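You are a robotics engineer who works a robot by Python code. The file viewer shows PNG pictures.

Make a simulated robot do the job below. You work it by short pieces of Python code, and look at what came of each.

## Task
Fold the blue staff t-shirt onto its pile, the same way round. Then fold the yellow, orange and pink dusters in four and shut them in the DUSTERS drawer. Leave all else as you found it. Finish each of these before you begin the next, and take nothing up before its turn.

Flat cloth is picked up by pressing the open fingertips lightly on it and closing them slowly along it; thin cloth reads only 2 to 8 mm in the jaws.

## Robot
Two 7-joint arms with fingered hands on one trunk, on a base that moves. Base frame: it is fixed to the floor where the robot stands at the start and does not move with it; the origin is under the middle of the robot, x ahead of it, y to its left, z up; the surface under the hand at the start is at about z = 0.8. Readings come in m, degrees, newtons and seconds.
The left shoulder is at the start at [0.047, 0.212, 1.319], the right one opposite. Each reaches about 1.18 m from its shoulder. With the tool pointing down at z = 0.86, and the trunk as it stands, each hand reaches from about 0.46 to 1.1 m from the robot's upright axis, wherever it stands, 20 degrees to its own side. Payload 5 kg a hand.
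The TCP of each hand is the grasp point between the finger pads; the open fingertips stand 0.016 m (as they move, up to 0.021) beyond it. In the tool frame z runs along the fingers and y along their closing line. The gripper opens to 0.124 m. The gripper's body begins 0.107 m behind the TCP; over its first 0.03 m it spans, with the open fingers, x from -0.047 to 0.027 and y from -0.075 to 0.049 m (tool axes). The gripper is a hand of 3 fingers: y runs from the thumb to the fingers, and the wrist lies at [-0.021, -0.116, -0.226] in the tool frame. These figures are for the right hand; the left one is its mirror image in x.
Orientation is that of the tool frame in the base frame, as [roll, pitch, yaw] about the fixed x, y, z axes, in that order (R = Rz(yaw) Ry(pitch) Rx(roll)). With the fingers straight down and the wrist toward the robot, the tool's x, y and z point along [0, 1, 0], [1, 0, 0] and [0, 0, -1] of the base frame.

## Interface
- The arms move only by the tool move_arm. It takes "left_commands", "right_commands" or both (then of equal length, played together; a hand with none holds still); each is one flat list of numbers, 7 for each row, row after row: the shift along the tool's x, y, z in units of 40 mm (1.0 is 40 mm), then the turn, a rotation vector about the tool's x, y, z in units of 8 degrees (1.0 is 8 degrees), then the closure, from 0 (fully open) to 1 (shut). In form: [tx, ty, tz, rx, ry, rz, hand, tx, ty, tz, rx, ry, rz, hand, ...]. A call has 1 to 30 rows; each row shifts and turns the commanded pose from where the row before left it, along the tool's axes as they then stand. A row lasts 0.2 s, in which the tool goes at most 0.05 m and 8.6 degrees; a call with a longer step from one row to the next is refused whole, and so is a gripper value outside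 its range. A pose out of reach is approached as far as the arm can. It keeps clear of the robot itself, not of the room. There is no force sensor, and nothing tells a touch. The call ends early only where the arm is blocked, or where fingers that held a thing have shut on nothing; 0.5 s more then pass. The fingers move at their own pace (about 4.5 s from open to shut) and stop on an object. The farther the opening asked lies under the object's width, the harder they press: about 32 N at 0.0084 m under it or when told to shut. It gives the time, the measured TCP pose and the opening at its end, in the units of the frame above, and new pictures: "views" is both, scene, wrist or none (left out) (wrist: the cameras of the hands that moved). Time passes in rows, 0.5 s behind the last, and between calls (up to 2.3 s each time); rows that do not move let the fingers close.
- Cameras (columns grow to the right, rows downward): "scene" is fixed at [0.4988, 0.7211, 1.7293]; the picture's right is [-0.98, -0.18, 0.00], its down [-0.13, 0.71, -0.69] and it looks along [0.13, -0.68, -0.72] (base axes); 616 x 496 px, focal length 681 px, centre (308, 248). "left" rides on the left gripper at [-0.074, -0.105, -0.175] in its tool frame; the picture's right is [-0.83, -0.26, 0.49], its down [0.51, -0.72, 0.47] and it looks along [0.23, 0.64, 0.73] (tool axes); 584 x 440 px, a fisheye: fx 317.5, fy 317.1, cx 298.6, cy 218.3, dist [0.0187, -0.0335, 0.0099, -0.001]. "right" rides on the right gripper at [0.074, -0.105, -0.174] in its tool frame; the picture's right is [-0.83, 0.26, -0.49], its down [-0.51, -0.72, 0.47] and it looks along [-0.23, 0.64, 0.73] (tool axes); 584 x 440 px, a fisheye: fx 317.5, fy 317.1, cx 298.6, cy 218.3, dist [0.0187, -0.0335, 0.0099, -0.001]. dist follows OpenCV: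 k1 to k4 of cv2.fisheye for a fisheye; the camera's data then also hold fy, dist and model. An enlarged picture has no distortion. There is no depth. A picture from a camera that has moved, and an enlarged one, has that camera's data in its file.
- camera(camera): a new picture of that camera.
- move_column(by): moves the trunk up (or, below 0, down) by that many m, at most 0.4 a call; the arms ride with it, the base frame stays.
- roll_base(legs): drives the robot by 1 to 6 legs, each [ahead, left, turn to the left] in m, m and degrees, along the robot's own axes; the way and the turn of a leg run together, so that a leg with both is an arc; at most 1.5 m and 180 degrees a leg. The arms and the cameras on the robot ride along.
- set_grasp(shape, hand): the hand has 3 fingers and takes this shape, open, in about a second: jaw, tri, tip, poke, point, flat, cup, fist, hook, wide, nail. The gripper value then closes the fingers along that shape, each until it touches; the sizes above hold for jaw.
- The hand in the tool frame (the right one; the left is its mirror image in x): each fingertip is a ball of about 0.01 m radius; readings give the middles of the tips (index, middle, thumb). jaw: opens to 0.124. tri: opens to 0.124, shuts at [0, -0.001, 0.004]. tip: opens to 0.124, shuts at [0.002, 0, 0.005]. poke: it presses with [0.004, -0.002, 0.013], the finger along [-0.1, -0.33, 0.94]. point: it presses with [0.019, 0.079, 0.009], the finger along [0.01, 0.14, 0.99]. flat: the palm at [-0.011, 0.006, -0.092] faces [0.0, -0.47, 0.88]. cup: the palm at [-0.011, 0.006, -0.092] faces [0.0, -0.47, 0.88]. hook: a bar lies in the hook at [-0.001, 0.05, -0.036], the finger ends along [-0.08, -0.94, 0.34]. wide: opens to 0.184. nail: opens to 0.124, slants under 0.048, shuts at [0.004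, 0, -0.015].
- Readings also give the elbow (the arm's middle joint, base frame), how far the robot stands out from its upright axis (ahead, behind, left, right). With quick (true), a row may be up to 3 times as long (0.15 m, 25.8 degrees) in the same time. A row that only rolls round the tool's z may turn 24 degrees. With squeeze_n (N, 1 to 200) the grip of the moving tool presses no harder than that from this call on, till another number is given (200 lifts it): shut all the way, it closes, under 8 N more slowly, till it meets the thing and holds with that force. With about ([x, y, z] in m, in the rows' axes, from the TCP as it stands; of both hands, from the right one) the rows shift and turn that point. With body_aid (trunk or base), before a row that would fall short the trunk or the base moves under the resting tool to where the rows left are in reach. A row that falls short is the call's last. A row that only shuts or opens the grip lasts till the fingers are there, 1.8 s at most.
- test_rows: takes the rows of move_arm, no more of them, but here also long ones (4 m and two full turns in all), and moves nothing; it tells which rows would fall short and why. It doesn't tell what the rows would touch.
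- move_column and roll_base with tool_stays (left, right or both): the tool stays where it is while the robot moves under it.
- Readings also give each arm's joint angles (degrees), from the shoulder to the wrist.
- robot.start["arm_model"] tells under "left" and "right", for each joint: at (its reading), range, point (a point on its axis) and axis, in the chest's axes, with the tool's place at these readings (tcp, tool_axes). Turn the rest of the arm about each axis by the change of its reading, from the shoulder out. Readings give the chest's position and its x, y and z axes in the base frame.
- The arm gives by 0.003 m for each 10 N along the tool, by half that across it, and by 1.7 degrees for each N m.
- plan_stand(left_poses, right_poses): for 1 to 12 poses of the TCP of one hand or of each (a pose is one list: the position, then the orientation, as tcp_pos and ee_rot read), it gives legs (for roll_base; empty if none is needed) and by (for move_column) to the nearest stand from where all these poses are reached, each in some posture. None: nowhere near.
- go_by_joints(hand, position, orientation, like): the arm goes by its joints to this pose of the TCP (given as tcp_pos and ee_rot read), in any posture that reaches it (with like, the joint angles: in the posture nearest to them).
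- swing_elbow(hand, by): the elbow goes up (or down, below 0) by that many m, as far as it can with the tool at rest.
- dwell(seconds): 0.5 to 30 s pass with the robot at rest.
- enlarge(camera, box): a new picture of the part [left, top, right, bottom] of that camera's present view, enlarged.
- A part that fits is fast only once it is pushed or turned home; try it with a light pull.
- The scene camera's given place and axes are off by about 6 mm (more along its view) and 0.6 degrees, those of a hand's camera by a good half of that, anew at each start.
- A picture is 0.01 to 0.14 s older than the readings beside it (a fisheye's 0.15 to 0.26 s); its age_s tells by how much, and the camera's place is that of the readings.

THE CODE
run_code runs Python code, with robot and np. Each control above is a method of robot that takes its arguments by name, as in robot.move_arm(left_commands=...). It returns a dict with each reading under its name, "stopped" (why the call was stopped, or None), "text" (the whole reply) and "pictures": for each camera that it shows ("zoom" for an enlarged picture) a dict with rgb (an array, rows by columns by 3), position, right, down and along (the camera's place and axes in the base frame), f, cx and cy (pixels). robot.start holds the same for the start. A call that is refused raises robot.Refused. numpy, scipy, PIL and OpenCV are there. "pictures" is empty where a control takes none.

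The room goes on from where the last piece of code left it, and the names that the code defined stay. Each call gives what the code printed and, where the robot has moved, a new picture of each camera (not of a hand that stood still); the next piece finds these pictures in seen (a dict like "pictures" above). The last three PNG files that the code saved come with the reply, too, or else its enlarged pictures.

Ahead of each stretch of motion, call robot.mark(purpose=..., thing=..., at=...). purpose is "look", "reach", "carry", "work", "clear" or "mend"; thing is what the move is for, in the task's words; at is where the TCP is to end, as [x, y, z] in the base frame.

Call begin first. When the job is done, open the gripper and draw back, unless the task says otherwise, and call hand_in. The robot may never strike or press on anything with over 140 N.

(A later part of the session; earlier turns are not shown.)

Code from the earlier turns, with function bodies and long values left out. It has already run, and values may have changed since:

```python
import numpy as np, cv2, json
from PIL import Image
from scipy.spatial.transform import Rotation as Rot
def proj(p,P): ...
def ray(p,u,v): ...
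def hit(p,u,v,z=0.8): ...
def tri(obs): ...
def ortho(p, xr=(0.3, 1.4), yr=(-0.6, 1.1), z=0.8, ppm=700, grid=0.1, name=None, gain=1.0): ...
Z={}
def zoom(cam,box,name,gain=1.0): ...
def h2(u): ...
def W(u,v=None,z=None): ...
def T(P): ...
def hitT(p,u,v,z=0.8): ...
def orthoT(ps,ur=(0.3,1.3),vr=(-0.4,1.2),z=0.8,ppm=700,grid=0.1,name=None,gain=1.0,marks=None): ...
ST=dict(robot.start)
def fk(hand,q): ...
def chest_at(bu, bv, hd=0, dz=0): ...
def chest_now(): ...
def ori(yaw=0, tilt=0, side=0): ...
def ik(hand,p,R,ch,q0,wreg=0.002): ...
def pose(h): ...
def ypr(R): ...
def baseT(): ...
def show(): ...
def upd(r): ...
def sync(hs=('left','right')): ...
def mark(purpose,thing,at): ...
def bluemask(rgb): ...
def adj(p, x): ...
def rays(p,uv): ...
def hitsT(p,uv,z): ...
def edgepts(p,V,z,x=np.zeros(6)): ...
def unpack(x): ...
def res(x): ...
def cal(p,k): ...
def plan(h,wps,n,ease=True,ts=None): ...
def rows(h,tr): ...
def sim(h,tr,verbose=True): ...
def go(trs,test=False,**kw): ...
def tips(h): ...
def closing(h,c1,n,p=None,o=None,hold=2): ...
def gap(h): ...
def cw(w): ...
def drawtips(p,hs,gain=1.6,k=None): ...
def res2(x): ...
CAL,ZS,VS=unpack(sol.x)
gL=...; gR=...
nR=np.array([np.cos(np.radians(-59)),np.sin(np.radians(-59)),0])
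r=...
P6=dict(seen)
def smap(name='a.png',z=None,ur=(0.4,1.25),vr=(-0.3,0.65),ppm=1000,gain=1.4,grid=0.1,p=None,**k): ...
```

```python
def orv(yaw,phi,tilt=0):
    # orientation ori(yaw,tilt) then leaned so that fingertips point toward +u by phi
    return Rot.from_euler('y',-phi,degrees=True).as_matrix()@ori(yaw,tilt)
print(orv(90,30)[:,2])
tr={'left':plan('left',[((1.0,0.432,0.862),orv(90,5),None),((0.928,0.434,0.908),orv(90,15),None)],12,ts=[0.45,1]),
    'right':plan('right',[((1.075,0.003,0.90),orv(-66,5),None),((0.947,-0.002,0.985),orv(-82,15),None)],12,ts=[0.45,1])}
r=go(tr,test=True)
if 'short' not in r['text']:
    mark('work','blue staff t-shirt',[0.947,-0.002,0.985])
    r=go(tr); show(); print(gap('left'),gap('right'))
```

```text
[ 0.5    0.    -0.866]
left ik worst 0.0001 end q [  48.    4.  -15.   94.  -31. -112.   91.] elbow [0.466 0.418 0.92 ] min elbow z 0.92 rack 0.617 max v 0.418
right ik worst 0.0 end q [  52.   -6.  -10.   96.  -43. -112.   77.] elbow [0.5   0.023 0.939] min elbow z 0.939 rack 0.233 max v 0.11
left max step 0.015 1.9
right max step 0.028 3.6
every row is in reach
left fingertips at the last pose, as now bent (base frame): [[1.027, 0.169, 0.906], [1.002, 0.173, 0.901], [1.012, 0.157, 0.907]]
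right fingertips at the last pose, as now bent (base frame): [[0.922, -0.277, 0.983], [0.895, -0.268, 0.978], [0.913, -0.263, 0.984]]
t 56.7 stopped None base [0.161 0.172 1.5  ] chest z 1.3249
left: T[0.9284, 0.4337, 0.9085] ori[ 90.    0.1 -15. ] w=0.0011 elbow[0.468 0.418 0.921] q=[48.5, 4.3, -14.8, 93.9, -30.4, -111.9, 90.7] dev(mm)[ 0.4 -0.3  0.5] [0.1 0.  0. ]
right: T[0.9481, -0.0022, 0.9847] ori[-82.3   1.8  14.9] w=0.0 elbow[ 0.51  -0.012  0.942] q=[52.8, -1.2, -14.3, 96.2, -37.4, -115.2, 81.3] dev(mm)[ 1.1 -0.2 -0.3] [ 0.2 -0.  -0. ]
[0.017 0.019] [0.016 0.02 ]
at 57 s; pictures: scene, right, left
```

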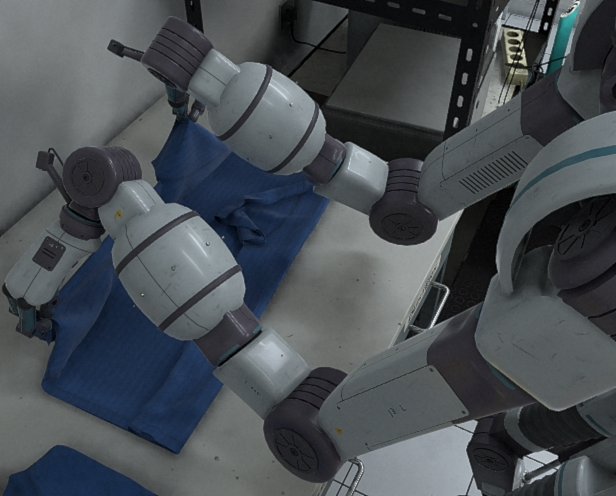

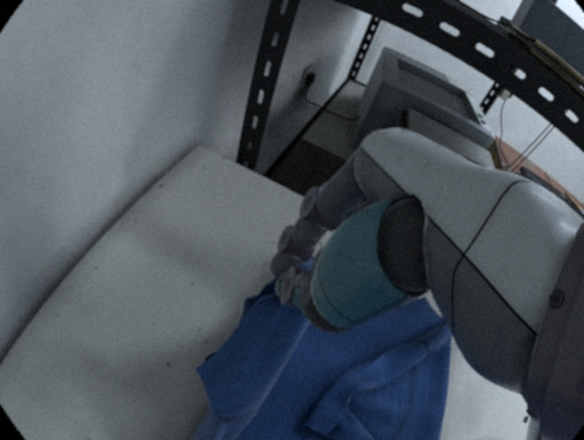

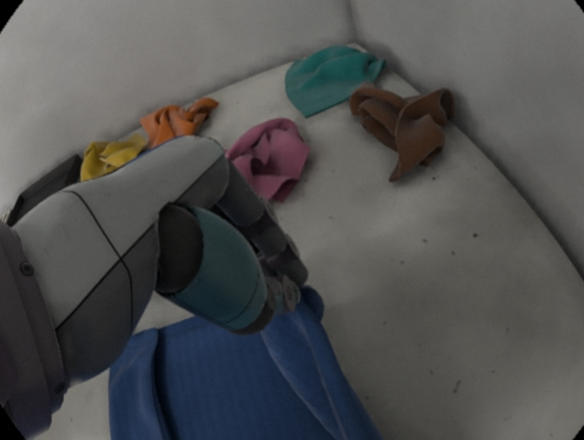

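```python
def sim(h,tr,verbose=True):
    q=ST[h+'_joint angles']; ch=chest_now(); worst=0; out=[]
    for p,R,c in tr:
        q,e,er,P=ik(h,p,R,ch,q); worst=max(worst,e); out.append(P)
    out=np.array(out)
    seg=np.concatenate([out[:,a,None]*(1-t)+out[:,b,None]*t for a,b in((1,3),(3,5)) for t in np.linspace(0,1,9)],1).reshape(-1,3)
    dr=np.hypot(np.maximum(0.485-seg[:,0],0),np.maximum(seg[:,1]+0.305,0)).min()
    dt=np.hypot(np.maximum(0.44-seg[:,0],0),np.maximum(seg[:,2]-0.80,0)).min()
    ds=np.hypot(np.maximum(0.58-seg[:,1],0),np.maximum(seg[:,2]-0.80,0)).min()
    if verbose: print(h,'ik worst',round(worst,4),'end q',q.round(0),'elbow',out[-1,3],'wrist',out[-1,5],'clear: table',dt.round(3),'side table',ds.round(3),'rack',dr.round(3),'max v',seg[:,1].max().round(3))
    return out
tr={'left':plan('left',[((0.865,0.437,0.868),orv(90,26),None),((0.829,0.44,0.828),orv(90,32),None)],12,ts=[0.55,1]),
    'right':plan('right',[((0.835,-0.008,0.91),orv(-95,26),None),((0.769,-0.011,0.84),orv(-103,30),None)],12,ts=[0.55,1])}
r=go(tr,test=True)
```

```text
left ik worst 0.0002 end q [ 26.   8. -16. 111. -34. -95. 106.] elbow [0.294 0.444 0.852] wrist [0.691 0.324 1.008] clear: table 0.094 side table 0.146 rack 0.623 max v 0.444
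right ik worst 0.0002 end q [  21.  -10.  -10.  116.  -50. -102.  106.] elbow [0.264 0.048 0.849] wrist [0.661 0.107 1.038] clear: table 0.092 side table 0.523 rack 0.322 max v 0.109
left max step 0.014 2.1
right max step 0.025 3.3
every row is in reach
left fingertips at the last pose, as now bent (base frame): [[0.928, 0.2, 0.827], [0.912, 0.208, 0.815], [0.914, 0.192, 0.824]]
right fingertips at the last pose, as now bent (base frame): [[0.744, -0.239, 0.84], [0.724, -0.222, 0.829], [0.74, -0.223, 0.84]]
at 57 s; pictures: scene
```

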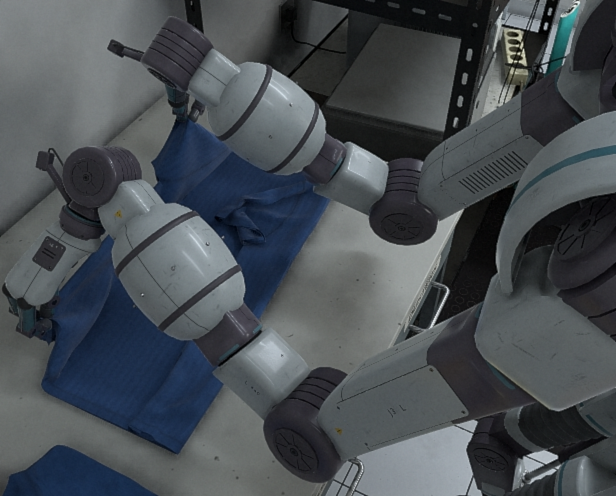

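```python
tr={'left':plan('left',[((0.865,0.437,0.87),orv(90,23),None),((0.829,0.44,0.832),orv(90,27),None)],12,ts=[0.55,1]),
    'right':plan('right',[((0.835,-0.008,0.91),orv(-95,23),None),((0.769,-0.011,0.842),orv(-103,26),None)],12,ts=[0.55,1])}
mark('work','blue staff t-shirt',[0.769,-0.011,0.842])
r=go(tr); show(); print(gap('left'),gap('right'))
smap(z=0.806);
```

```text
t 60.7 stopped None base [0.161 0.172 1.5  ] chest z 1.325
left: T[0.8297, 0.439, 0.8316] ori[ 89.8   0.2 -26.8] w=0.0011 elbow[0.315 0.442 0.856] q=[28.7, 7.7, -15.8, 109.5, -32.8, -100.1, 102.0] dev(mm)[ 0.7 -1.  -0.4] [ 0.2  0.2 -0.2]
right: T[0.77, -0.0119, 0.8423] ori[-101.6   -5.7   25. ] w=0.0 elbow[ 0.302 -0.019  0.848] q=[25.2, -1.1, -16.0, 115.1, -41.7, -112.5, 109.2] dev(mm)[ 1.  -0.9  0.3] [0.1 0.4 0.1]
[0.017 0.019] [0.016 0.02 ]
at 61 s; pictures: scene, right, left, a.png
```

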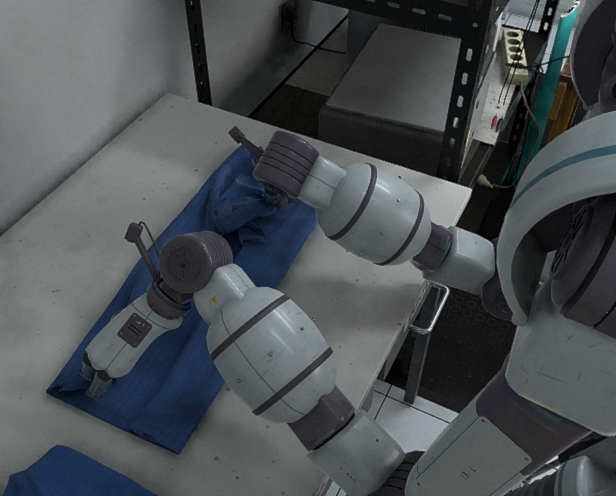

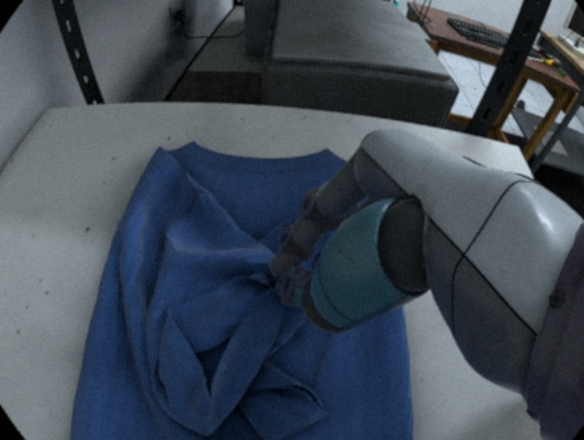

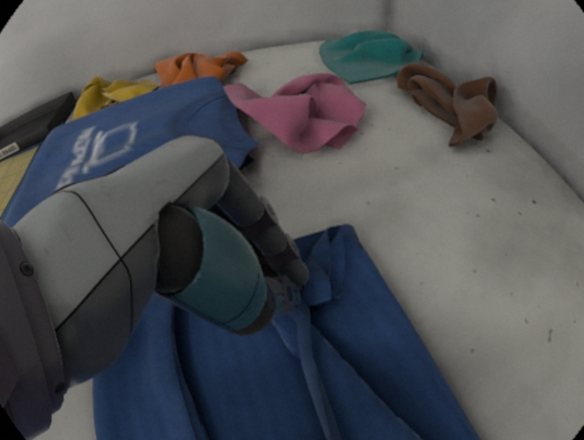

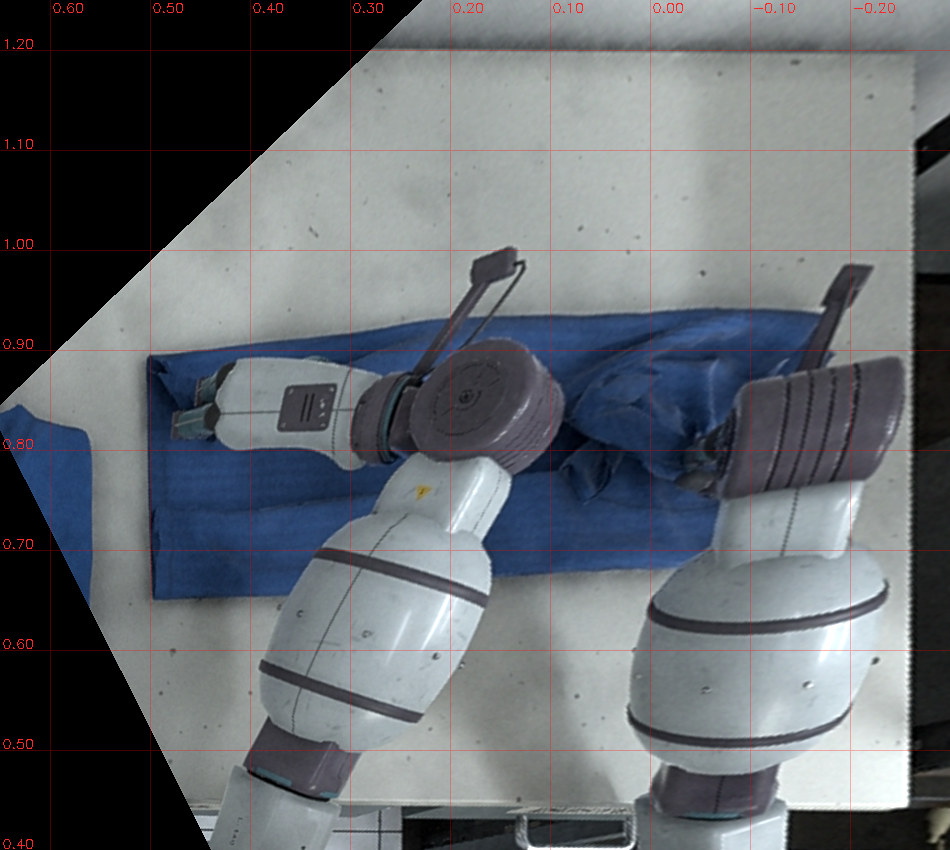

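```python
mark('clear','blue staff t-shirt',[0.75,-0.011,0.88])
tr={'left':plan('left',[((0.822,0.452,0.832),orv(90,20),cw(0.05)),((0.815,0.452,0.875),orv(90,5),None)],13,ts=[0.6,1]),
    'right':plan('right',[((0.757,-0.011,0.842),orv(-100,20),cw(0.05)),((0.745,-0.011,0.885),orv(-90,5),None)],13,ts=[0.6,1])}
r=go(tr); show()
zoom('left',[230,200,470,440],'z1',1.8);zoom('right',[90,130,390,440],'z2',1.8)
```

```text
t 64.0 stopped None base [0.161 0.172 1.5  ] chest z 1.3248
left: T[0.816, 0.4511, 0.8742] ori[90.1 -0.  -4.8] w=0.0512 elbow[0.392 0.361 0.879] q=[37.8, -2.9, -5.5, 105.0, -43.2, -115.2, 73.9] dev(mm)[ 1.  -0.9 -0.8] [-0.   0.2  0.1]
right: T[0.746, -0.0114, 0.8843] ori[-90.   -0.    5.1] w=0.0504 elbow[0.33  0.09  0.871] q=[29.3, -14.9, -6.1, 115.4, -58.4, -115.0, 70.2] dev(mm)[ 1.  -0.4 -0.7] [ 0.  -0.1 -0. ]
z1 (584, 584, 3) {'position': array([0.936, 0.091, 1.055]), 'right': array([ 0.764, -0.488, -0.422]), 'down': array([-0.645, -0.567, -0.512]), 'along': array([ 0.01 ,  0.663, -0.748]), 'f': 566.8, 'cx': 155.3, 'cy': 36.0, 'age_s': 0.227}
z2 (584, 584, 3) {'position': array([ 0.8  , -0.132,  1.064]), 'right': array([-0.909, -0.012,  0.417]), 'down': array([-0.247,  0.821, -0.515]), 'along': array([-0.336, -0.571, -0.749]), 'f': 421.5, 'cx': 424.0, 'cy': 141.8, 'age_s': 0.223}
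at 64 s; pictures: scene, right, left, z1.png, z2.png
```

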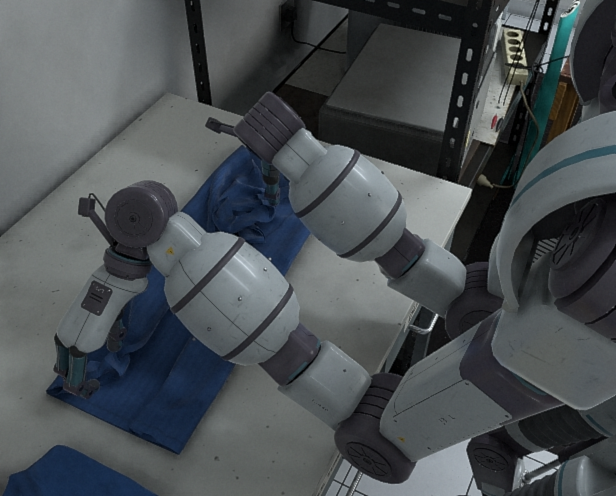

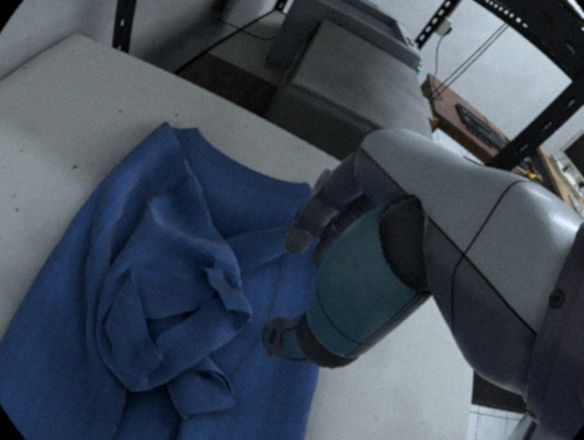

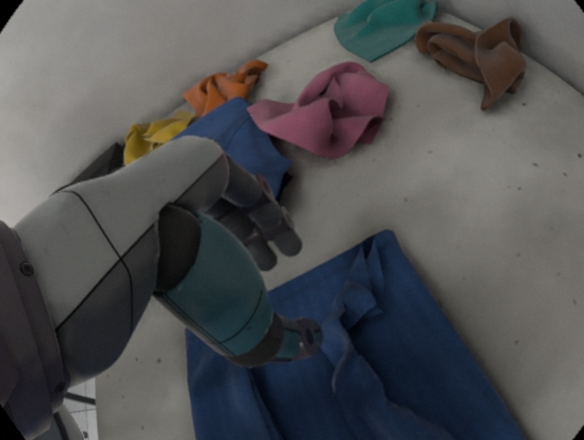

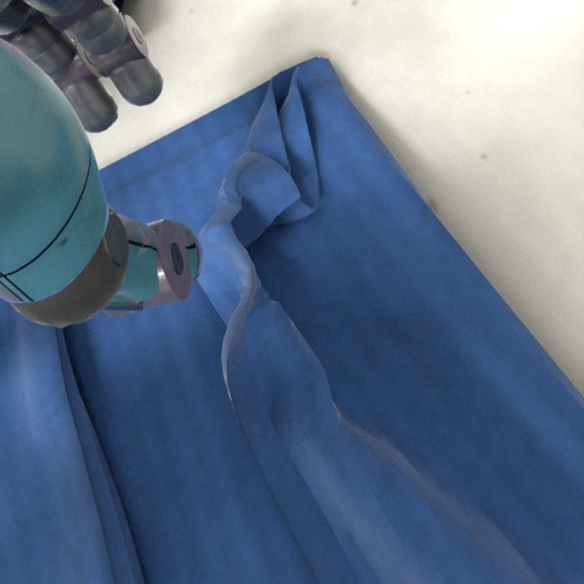

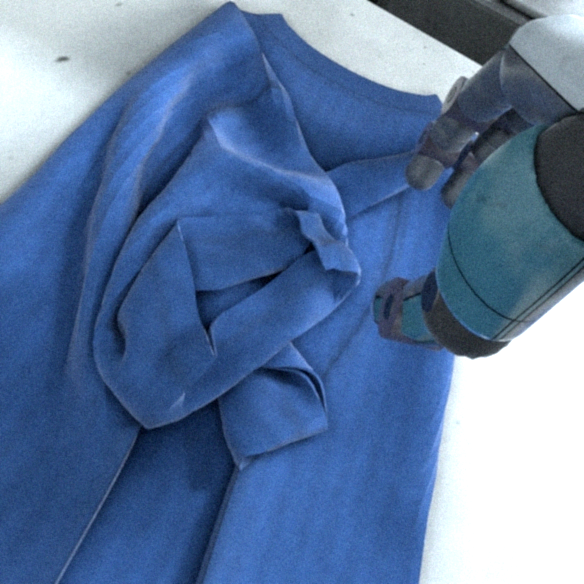

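```python
P7=dict(seen)
a=orthoT([cal(Z['z1'],'left'),cal(P7['left'],'left')],ur=(0.62,1.0),vr=(0.25,0.55),z=0.808,ppm=1600,grid=0.05,gain=1.5)
b=orthoT([cal(Z['z2'],'right'),cal(P7['right'],'right')],ur=(0.62,1.0),vr=(-0.22,0.18),z=0.815,ppm=1600,grid=0.05,gain=1.6)
Image.fromarray(np.hstack([a,b])).save('a.png')
zoom('scene',[180,130,330,280],'z3',1.9);
```

```text
z3 (496, 616, 3) {'position': array([0.499, 0.721, 1.729]), 'right': array([-0.983, -0.185,  0.   ]), 'down': array([-0.133,  0.709, -0.692]), 'along': array([ 0.128, -0.68 , -0.722]), 'f': 2253.1, 'cx': 483.3, 'cy': 390.2, 'age_s': 0.03}
at 64 s; pictures: a.png, z3.png
```

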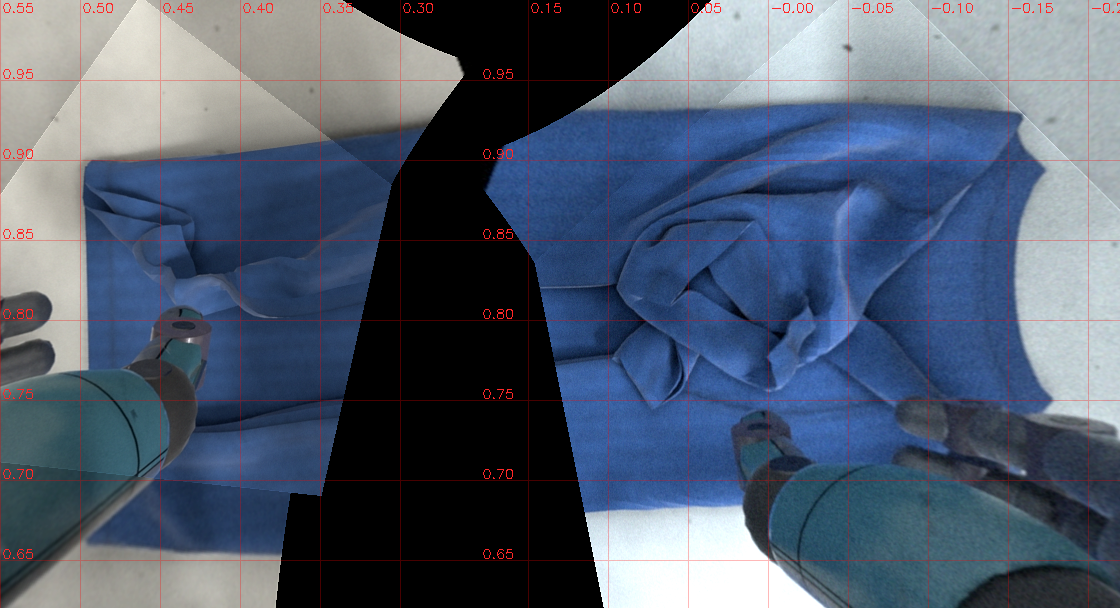

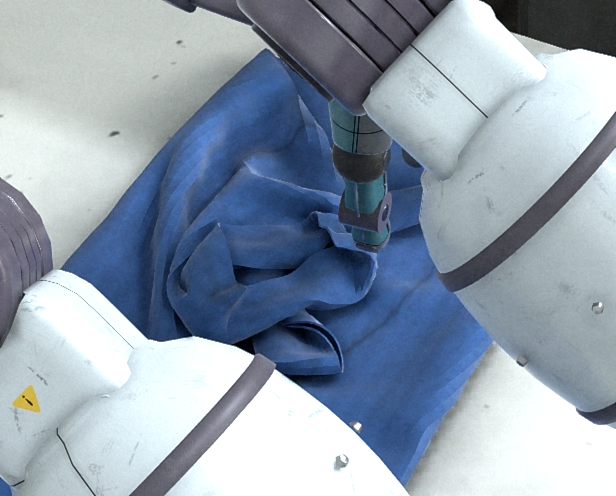

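```python
tr={'left':plan('left',[((0.868,0.41,0.86),orv(90,15,3),cw(0.06)),((0.872,0.405,0.827),None,None),((0.785,0.415,0.826),orv(90,18,3),None),((0.775,0.41,0.875),orv(75,18,0),None)],24,ts=[0.25,0.42,0.82,1]),
    'right':plan('right',[((0.87,-0.012,0.875),orv(-90,15,3),cw(0.075)),((0.882,-0.012,0.832),None,None),((0.745,-0.012,0.832),orv(-90,18,3),None),((0.73,-0.012,0.885),orv(-75,18,0),None)],24,ts=[0.25,0.42,0.82,1])}
r=go(tr,test=True)
if 'short' not in r['text']:
    mark('work','blue staff t-shirt',[0.745,-0.012,0.832])
    r=go(tr); show()
    pl=zoom('left',[230,200,470,440],'z1',1.8);pr=zoom('right',[90,130,390,440],'z2',1.8)
    a=orthoT([cal(pl,'left')],ur=(0.62,1.0),vr=(0.25,0.55),z=0.808,ppm=1600,grid=0.05,gain=1.5)
    b=orthoT([cal(pr,'right')],ur=(0.62,1.0),vr=(-0.22,0.18),z=0.812,ppm=1600,grid=0.05,gain=1.6)
    Image.fromarray(np.hstack([a,b])).save('a.png')
```

```text
left ik worst 0.0002 end q [ 24.  -3. -10. 120. -42. -99.  72.] elbow [0.28  0.355 0.846] wrist [0.657 0.304 1.074] clear: table 0.094 side table 0.23 rack 0.583 max v 0.383
right ik worst 0.0002 end q [ 18. -12. -10. 126. -52. -97.  69.] elbow [0.237 0.065 0.851] wrist [0.612 0.094 1.084] clear: table 0.105 side table 0.48 rack 0.375 max v 0.115
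left max step 0.016 3.3
right max step 0.025 3.3
every row is in reach
left fingertips at the last pose, as now bent (base frame): [[0.884, 0.205, 0.875], [0.866, 0.217, 0.868], [0.842, 0.148, 0.869]]
right fingertips at the last pose, as now bent (base frame): [[0.709, -0.249, 0.886], [0.685, -0.249, 0.878], [0.702, -0.178, 0.878]]
t 69.4 stopped None base [0.161 0.172 1.5  ] chest z 1.3249
left: T[0.7763, 0.4093, 0.8749] ori[ 75.6   4.5 -17.5] w=0.0584 elbow[0.296 0.426 0.85 ] q=[26.2, 5.9, -16.5, 119.8, -35.1, -105.1, 80.3] dev(mm)[ 1.3 -0.7 -0.1] [-0.1 -0.  -0.1]
right: T[0.7316, -0.0122, 0.8849] ori[-75.6   4.4  17.4] w=0.0759 elbow[ 0.278 -0.066  0.844] q=[22.3, 4.8, -20.1, 126.1, -40.6, -110.9, 82.2] dev(mm)[ 1.6 -0.2 -0.1] [0.2 0.1 0.1]
z1 (584, 584, 3) {'position': array([0.814, 0.067, 1.055]), 'right': array([ 0.687, -0.685, -0.241]), 'down': array([-0.636, -0.407, -0.656]), 'along': array([ 0.351,  0.604, -0.716]), 'f': 566.8, 'cx': 155.3, 'cy': 36.0, 'age_s': 0.231}
z2 (584, 584, 3) {'position': array([ 0.723, -0.096,  1.064]), 'right': array([-0.945, -0.218,  0.243]), 'down': array([-0.326,  0.682, -0.654]), 'along': array([-0.023, -0.697, -0.716]), 'f': 421.5, 'cx': 424.0, 'cy': 141.8, 'age_s': 0.228}
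at 69 s; pictures: scene, right, left, z1.png, z2.png, a.png
```

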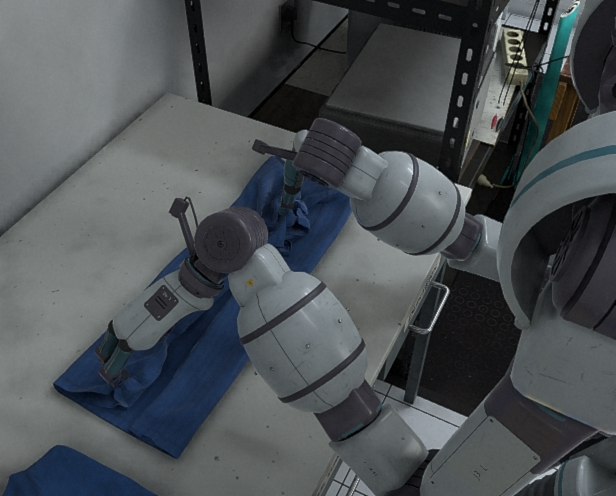

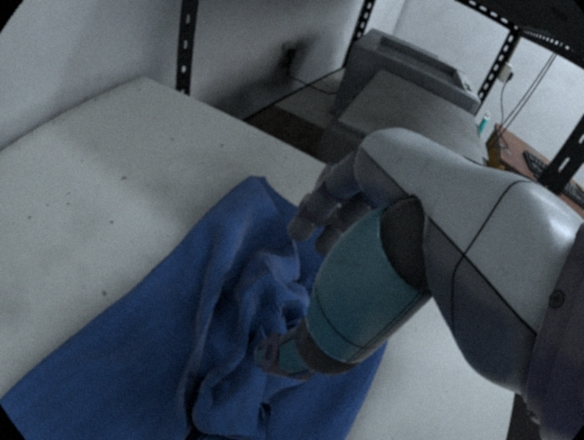

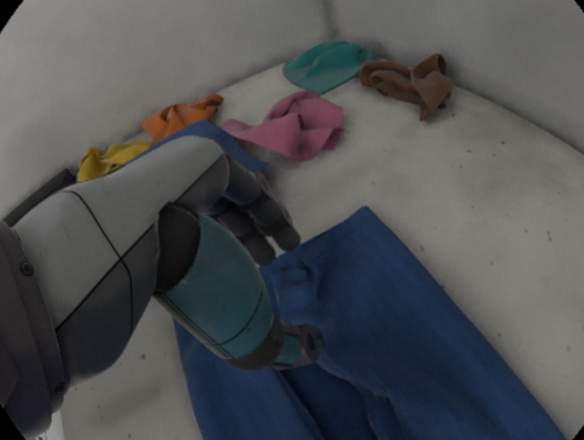

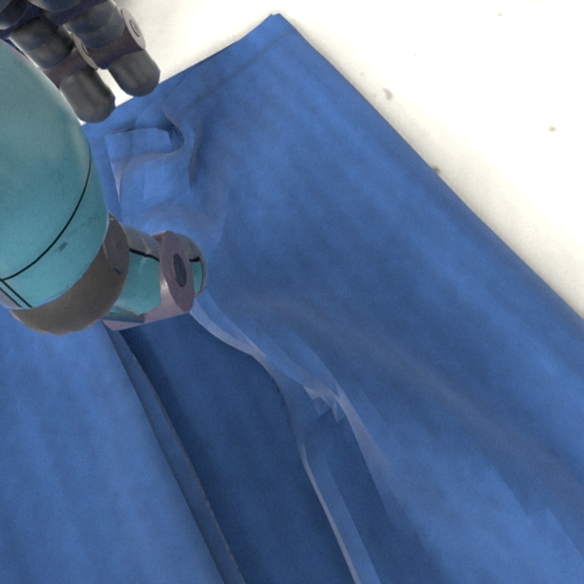

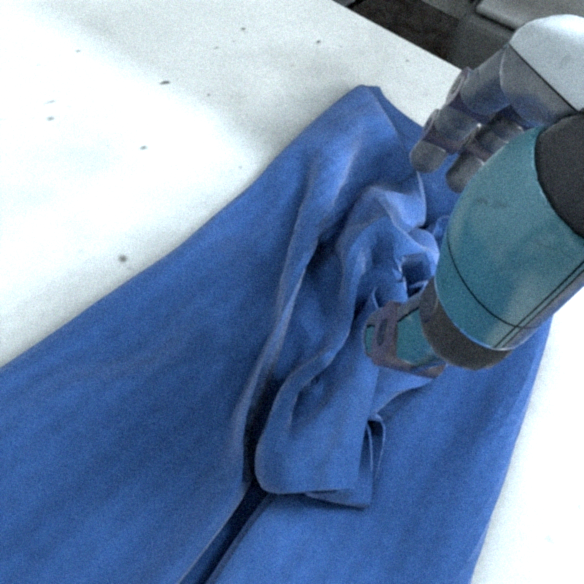

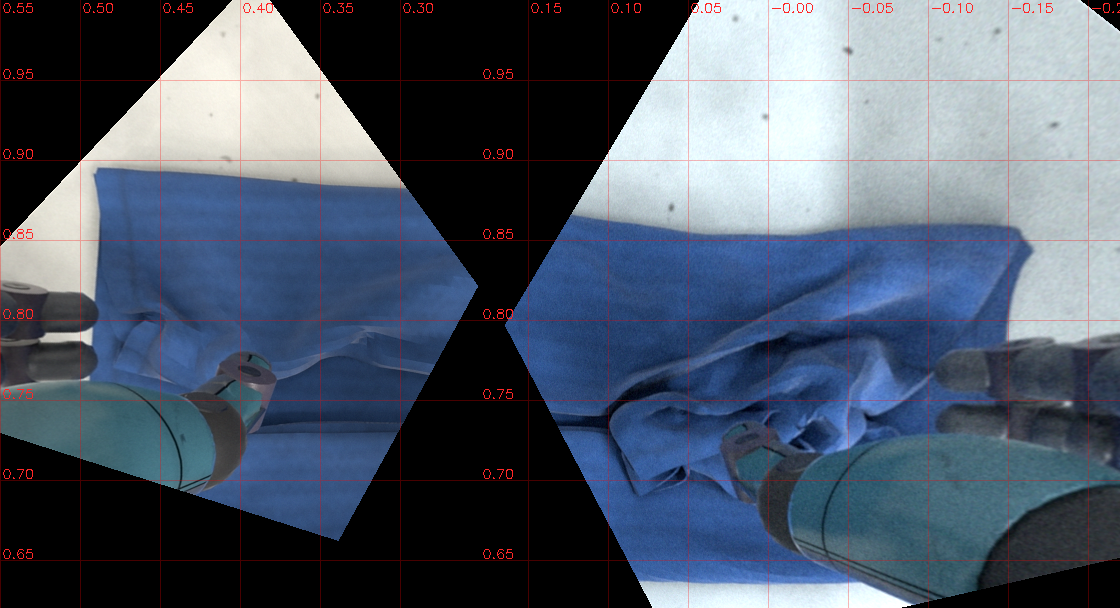

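```python
tr={'right':plan('right',[((0.69,-0.06,0.93),orv(-35,5,0),None),((0.66,-0.13,0.93),(10,0),cw(0.06))],15)}
r=go(tr,test=True)
if 'short' not in r['text']:
    mark('mend','blue staff t-shirt',[0.66,-0.13,0.93])
    r=go(tr); show()
    ps=zoom('scene',[220,130,390,290],'z3',1.9); pr=zoom('right',[40,30,340,330],'z2',1.8)
    smap(z=0.81,ur=(0.5,1.0),vr=(-0.25,0.3),ppm=1500,grid=0.05,p=ps,gain=1.8)
```

```text
right ik worst 0.0008 end q [  9.  41.   6. 138.  36. -85.  19.] elbow [ 0.199 -0.355  0.957] wrist [ 0.55  -0.171  1.156] clear: table 0.133 side table 0.572 rack 0.091 max v 0.087
right max step 0.013 7.4
every row is in reach
right fingertips at the last pose, as now bent (base frame): [[0.648, -0.304, 0.925], [0.645, -0.329, 0.925], [0.551, -0.303, 0.926]]
t 72.9 stopped None base [0.161 0.172 1.5  ] chest z 1.3248
left: T[0.7763, 0.4094, 0.8748] ori[ 75.6   4.5 -17.5] w=0.0584 elbow[0.296 0.426 0.85 ] q=[26.2, 5.9, -16.5, 119.8, -35.1, -105.1, 80.4] dev(mm)[ 1.3 -0.6 -0.2] [-0.1 -0.  -0.1]
right: T[0.6617, -0.1304, 0.9304] ori[10.1  0.1 -0.1] w=0.0595 elbow[ 0.2   -0.331  0.937] q=[9.9, 36.8, 7.8, 138.3, 35.4, -87.1, 15.1] dev(mm)[ 1.7 -0.4  0.4] [-0.1 -0.1  0.1]
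z3 (496, 616, 3) {'position': array([0.499, 0.721, 1.729]), 'right': array([-0.983, -0.185,  0.   ]), 'down': array([-0.133,  0.709, -0.692]), 'along': array([ 0.128, -0.68 , -0.722]), 'f': 2112.3, 'cx': 317.3, 'cy': 365.8, 'age_s': 0.026}
z2 (584, 584, 3) {'position': array([ 0.503, -0.224,  1.103]), 'right': array([ 0.176, -0.851,  0.494]), 'down': array([-0.768, -0.433, -0.471]), 'along': array([ 0.615, -0.297, -0.731]), 'f': 403.2, 'cx': 523.8, 'cy': 384.3, 'age_s': 0.22}
at 73 s; pictures: scene, right, z3.png, z2.png, a.png
```

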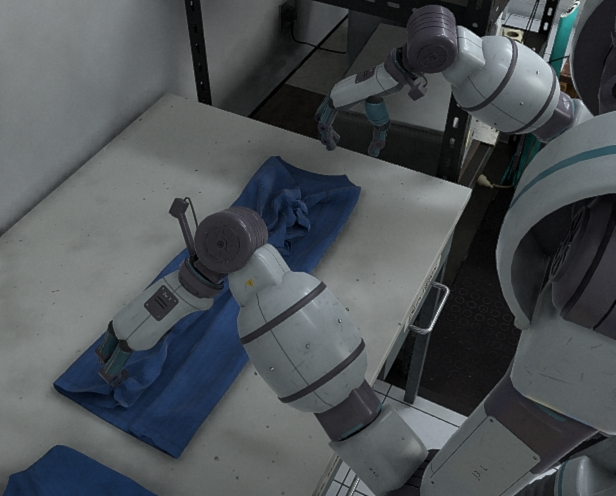

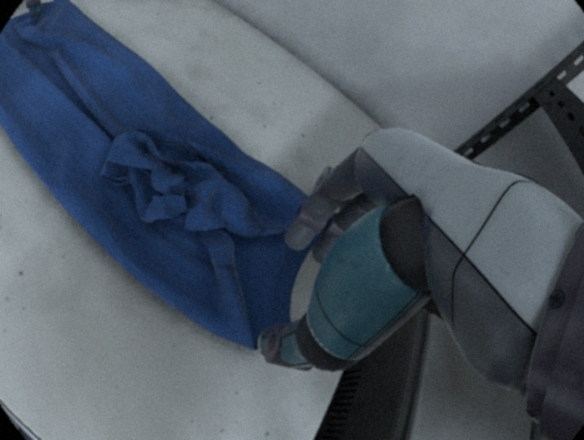

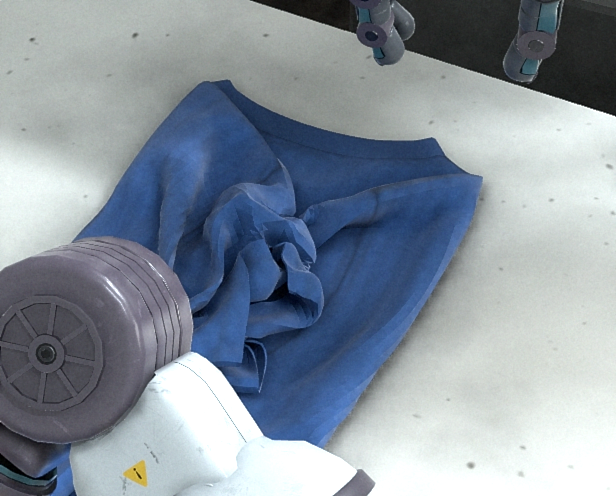

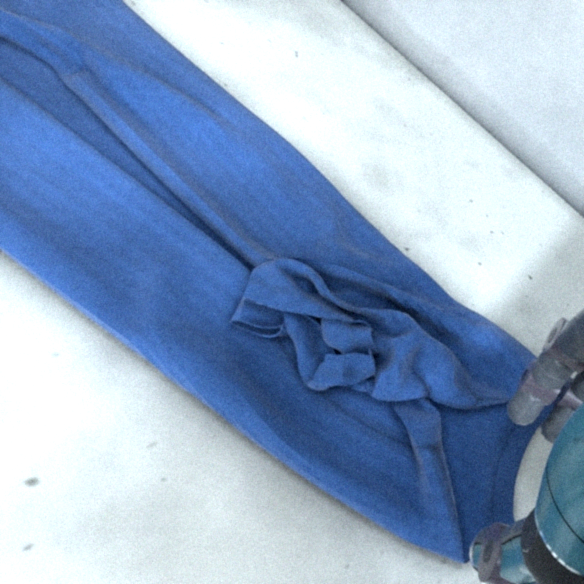

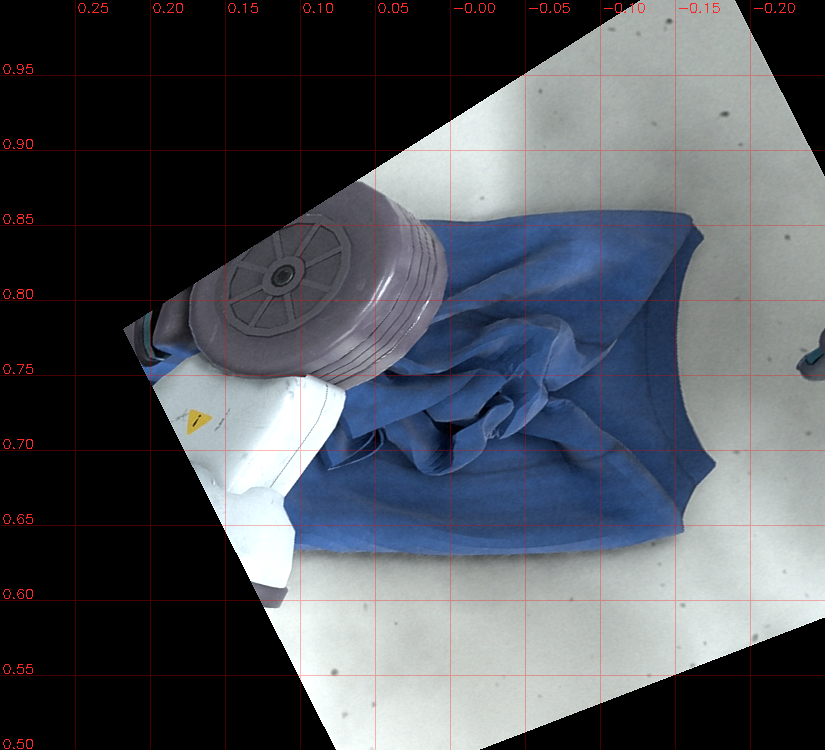

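```python
show()
ims=[]
for z in (0.815,0.835):
    a=orthoT([cal(ps,'scene')],ur=(0.62,0.88),vr=(-0.18,0.14),z=z,ppm=1800,grid=0.05,gain=1.9)
    b=orthoT([cal(pr,'right')],ur=(0.62,0.88),vr=(-0.18,0.14),z=z,ppm=1800,grid=0.05,gain=1.7)
    ims.append(np.hstack([a,b]))
Image.fromarray(np.vstack(ims)).save('a.png')
```

```text
t 72.9 stopped None base [0.161 0.172 1.5  ] chest z 1.3248
left: T[0.7763, 0.4094, 0.8748] ori[ 75.6   4.5 -17.5] w=0.0584 elbow[0.296 0.426 0.85 ] q=[26.2, 5.9, -16.5, 119.8, -35.1, -105.1, 80.4] dev(mm)[ 1.3 -0.6 -0.2] [-0.1 -0.  -0.1]
right: T[0.6617, -0.1304, 0.9304] ori[10.1  0.1 -0.1] w=0.0595 elbow[ 0.2   -0.331  0.937] q=[9.9, 36.8, 7.8, 138.3, 35.4, -87.1, 15.1] dev(mm)[ 1.7 -0.4  0.4] [-0.1 -0.1  0.1]
at 73 s; pictures: a.png
```

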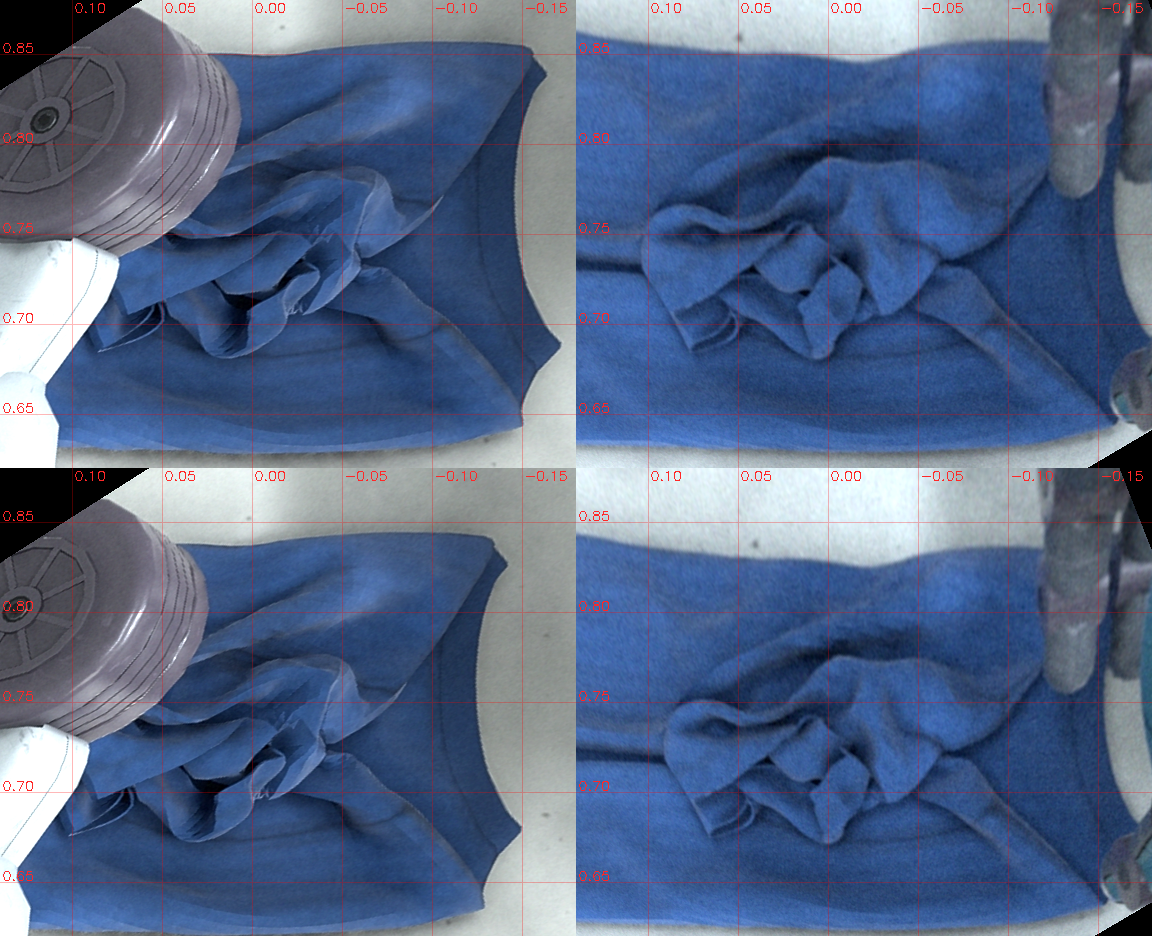

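```python
def nv(yaw): return np.array([np.cos(np.radians(yaw)),np.sin(np.radians(yaw)),0])
for yR in (75,65,55):
    gR=np.array([0.675,-0.135,0.85]); gL=np.array([0.83,-0.142,0.85])
    tr={'right':plan('right',[((0.672,-0.13,0.87),(yR,4),cw(0.05)),(gR,None,None)],24,ts=[0.7,1]),
        'left':plan('left',[((0.83,0.25,0.92),(20,10),cw(0.05)),((0.84,-0.03,0.92),(-45,0),None),(gL,(-75,-1.5),None)],24,ts=[0.33,0.72,1])}
    print(yR); sim('right',tr['right'])
r=go(tr,test=True)
```

```text
75
right ik worst 0.0001 end q [ 16.  48.  -1. 114.  83. -78. -55.] elbow [ 0.243 -0.395  0.998] wrist [ 0.662 -0.267  1.067] clear: table 0.227 side table 0.808 rack 0.0 max v -0.04
65
right ik worst 0.0001 end q [ 12.  47.   2. 117.  77. -73. -45.] elbow [ 0.221 -0.391  0.992] wrist [ 0.639 -0.263  1.067] clear: table 0.228 side table 0.808 rack 0.003 max v -0.04
55
right ik worst 0.0001 end q [  9.  46.   4. 120.  71. -70. -36.] elbow [ 0.201 -0.384  0.984] wrist [ 0.617 -0.255  1.067] clear: table 0.227 side table 0.808 rack 0.018 max v -0.04
right ik worst 0.0001 end q [  9.  46.   4. 120.  71. -70. -36.] elbow [ 0.201 -0.384  0.984] wrist [ 0.617 -0.255  1.067] clear: table 0.227 side table 0.808 rack 0.018 max v -0.04
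left ik worst 0.0 end q [ 62.  -8. -51.  73.  43. -73. -23.] elbow [0.542 0.301 0.991] wrist [ 0.822 -0.03   1.078] clear: table 0.097 side table 0.141 rack 0.275 max v 0.461
right max step 0.004 3.4
left max step 0.043 9.0
every row is in reach
left fingertips at the last pose, as now bent (base frame): [[0.75, -0.406, 0.843], [0.774, -0.406, 0.843], [0.76, -0.326, 0.847]]
right fingertips at the last pose, as now bent (base frame): [[0.638, -0.285, 0.848], [0.653, -0.304, 0.848], [0.581, -0.342, 0.843]]
at 73 s; pictures: scene
```

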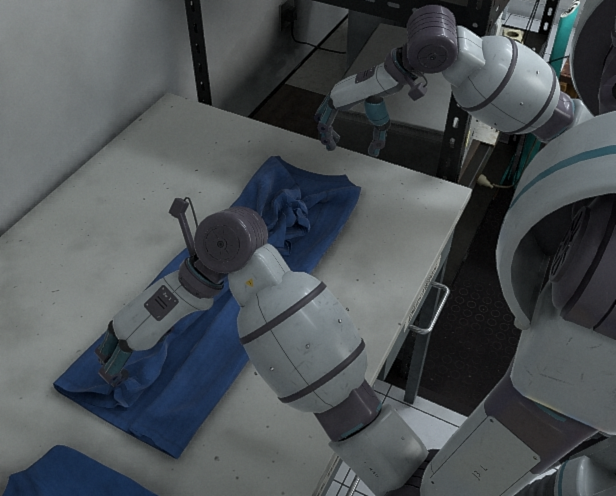

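```python
def clear(P):
    seg=np.array([P[a]*(1-t)+P[b]*t for a,b in((1,3),(3,5)) for t in np.linspace(0,1,15)])
    return np.hypot(np.maximum(0.485-seg[:,0],0),np.maximum(seg[:,1]+0.305,0)).min(), np.hypot(np.maximum(0.44-seg[:,0],0),np.maximum(seg[:,2]-0.80,0)).min()
def family(h,p,R,ch=None,q0=None,steps=range(-8,9,2)):
    ch=ch or chest_now(); q,e,er,P=ik(h,p,R,ch,q0 if q0 is not None else ST[h+'_joint angles']); out=[]
    for sgn in(-1,1):
        qq=q.copy(); prev=None
        for k in range(40):
            a,b,Pp,A=fk(h,qq); J=np.r_[np.cross(A,a-Pp).T,0.3*A.T]; n=np.linalg.svd(J)[2][-1]
            n=n*(np.sign(n[2])*sgn if prev is None else np.sign(n@prev)); prev=n
            q2,e,er,P=ik(h,p,R,ch,qq+6*n)
            if e>0.002 or np.abs(q2-qq).max()<1: break
            qq=q2; out.append((sgn*(k+1),qq,P))
    out.append((0,q,ik(h,p,R,ch,q)[3])); return sorted(out,key=lambda t:t[0])
for p,o in [((0.675,-0.135,0.813),(65,4)),((0.6617,-0.1304,0.9304),(10,0))]:
    print(p,o)
    for k,q,P in family('right',p,ori(*o)):
        if k%3==0 and abs(k)<22: print(k,q.round(0),'elbow',P[3],np.round(clear(P),3))
```

```text
(0.675, -0.135, 0.813) (65, 4)
-21 [ 71.  79. -87. 114. 100. -28. -47.] elbow [ 0.33  -0.499  1.243] [0.   0.23]
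-18 [ 60.  79. -74. 114.  98. -31. -46.] elbow [ 0.32  -0.499  1.227] [0.   0.23]
-15 [ 48.  78. -60. 114.  96. -33. -45.] elbow [ 0.309 -0.497  1.21 ] [0.   0.23]
-12 [ 37.  76. -47. 114.  94. -37. -45.] elbow [ 0.296 -0.494  1.188] [0.   0.23]
-9 [ 26.  72. -34. 114.  91. -42. -45.] elbow [ 0.279 -0.487  1.159] [0.   0.23]
-6 [ 18.  67. -21. 114.  87. -48. -45.] elbow [ 0.258 -0.472  1.116] [0.   0.23]
-3 [ 13.  58. -11. 114.  82. -58. -46.] elbow [ 0.235 -0.443  1.059] [0.   0.23]
0 [ 11.  48.  -2. 114.  77. -68. -48.] elbow [ 0.218 -0.396  0.997] [0.    0.214]
3 [ 12.  38.   6. 114.  72. -79. -51.] elbow [ 0.211 -0.336  0.941] [0.016 0.185]
6 [ 13.  27.  12. 114.  66. -90. -55.] elbow [ 0.217 -0.267  0.896] [0.041 0.159]
9 [  16.   17.   19.  114.   59. -100.  -60.] elbow [ 0.234 -0.193  0.864] [0.042 0.138]
12 [  20.    8.   25.  114.   51. -108.  -67.] elbow [ 0.261 -0.12   0.848] [0.042 0.121]
(0.6617, -0.1304, 0.9304) (10, 0)
-21 [ 54.  84. -60. 138.  36. -55.  60.] elbow [ 0.288 -0.511  1.265] [0.03  0.356]
-18 [ 42.  83. -47. 138.  36. -56.  59.] elbow [ 0.283 -0.51   1.253] [0.032 0.356]
-15 [ 30.  82. -34. 138.  37. -57.  56.] elbow [ 0.275 -0.509  1.236] [0.035 0.356]
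-12 [ 19.  78. -21. 138.  38. -60.  52.] elbow [ 0.262 -0.504  1.205] [0.04  0.356]
-9 [ 11.  71. -10. 138.  39. -65.  45.] elbow [ 0.241 -0.488  1.15 ] [0.048 0.354]
-6 [  8.  60.  -2. 138.  39. -72.  35.] elbow [ 0.219 -0.453  1.075] [0.06  0.319]
-3 [  9.  48.   3. 138.  38. -80.  25.] elbow [ 0.204 -0.399  1.001] [0.076 0.28 ]
0 [ 10.  37.   8. 138.  35. -87.  15.] elbow [ 0.2   -0.331  0.937] [0.094 0.243]
3 [ 12.  25.  12. 138.  32. -94.   5.] elbow [ 0.208 -0.252  0.888] [0.115 0.212]
6 [  15.   14.   17.  138.   27. -100.   -6.] elbow [ 0.225 -0.168  0.856] [0.133 0.187]
9 [  19.    4.   21.  138.   21. -105.  -17.] elbow [ 0.251 -0.084  0.842] [0.133 0.166]
12 [  23.   -6.   27.  138.   15. -108.  -28.] elbow [ 0.283 -0.005  0.845] [0.133 0.148]
15 [  29.  -15.   33.  138.    8. -111.  -39.] elbow [0.32  0.066 0.862] [0.133 0.133]
at 73 s; pictures: none, as the robot has not moved
```

```python
gR=np.array([0.664,-0.131,0.845]); gL=np.array([0.832,-0.14,0.845])
tr={'right':plan('right',[(gR,(22,4),cw(0.045))],14),
    'left':plan('left',[((0.83,0.25,0.92),(20,10),cw(0.045)),((0.845,-0.03,0.92),(-45,0),None),(gL,(-75,-1.5),None)],28,ts=[0.35,0.74,1])}
r=go(tr,test=True)
if 'short' not in r['text']:
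    mark('reach','blue staff t-shirt',gL)
    r=go(tr); show()
    pl=zoom('left',[180,150,450,420],'z1',1.8);pr=zoom('right',[130,150,400,420],'z2',1.8)
    a=orthoT([cal(pl,'left')],ur=(0.6,0.92),vr=(-0.22,0.0),z=0.806,ppm=1900,grid=0.05,gain=1.7,marks=tips('left'))
    b=orthoT([cal(pr,'right')],ur=(0.6,0.92),vr=(-0.22,0.0),z=0.806,ppm=1900,grid=0.05,gain=1.7,marks=tips('right'))
    Image.fromarray(np.hstack([a,b])).save('a.png')
```

```text
right ik worst 0.0001 end q [  2.  36.   7. 130.  40. -68.  -1.] elbow [ 0.144 -0.33   0.943] wrist [ 0.55  -0.2    1.062] clear: table 0.221 side table 0.807 rack 0.081 max v -0.04
left ik worst 0.0 end q [ 62.  -8. -51.  72.  43. -72. -24.] elbow [0.541 0.302 0.99 ] wrist [ 0.824 -0.028  1.073] clear: table 0.097 side table 0.141 rack 0.277 max v 0.461
right max step 0.008 1.2
left max step 0.037 7.7
every row is in reach
left fingertips at the last pose, as now bent (base frame): [[0.752, -0.404, 0.838], [0.776, -0.405, 0.838], [0.763, -0.325, 0.842]]
right fingertips at the last pose, as now bent (base frame): [[0.642, -0.297, 0.843], [0.644, -0.322, 0.843], [0.563, -0.314, 0.838]]
t 79.0 stopped None base [0.161 0.172 1.5  ] chest z 1.325
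left: T[0.8327, -0.14, 0.844] ori[-74.9  -1.4  -0. ] w=0.0435 elbow[0.59  0.346 1.041] q=[71.5, -1.9, -67.0, 72.0, 55.7, -62.7, -15.1] dev(mm)[ 0.7  0.  -1. ] [-0.1 -0.   0.1]
right: T[0.6657, -0.1313, 0.8452] ori[22.  4.  0.] w=0.0438 elbow[ 0.146 -0.331  0.944] q=[1.7, 36.6, 7.1, 130.2, 40.4, -68.1, -1.2] dev(mm)[ 1.7 -0.3  0.2] [ 0. -0. -0.]
z1 (584, 584, 3) {'position': array([ 0.69 , -0.263,  1.022]), 'right': array([-0.826,  0.286, -0.485]), 'down': array([ 0.518,  0.725, -0.454]), 'along': array([ 0.222, -0.626, -0.747]), 'f': 546.0, 'cx': 250.3, 'cy': 134.1, 'age_s': 0.226}
z2 (584, 584, 3) {'position': array([ 0.48 , -0.25 ,  1.011]), 'right': array([ 0.315, -0.801,  0.509]), 'down': array([-0.63 , -0.578, -0.519]), 'along': array([ 0.71 , -0.157, -0.686]), 'f': 538.4, 'cx': 376.0, 'cy': 131.6, 'age_s': 0.222}
at 79 s; pictures: scene, right, left, z1.png, z2.png, a.png
```

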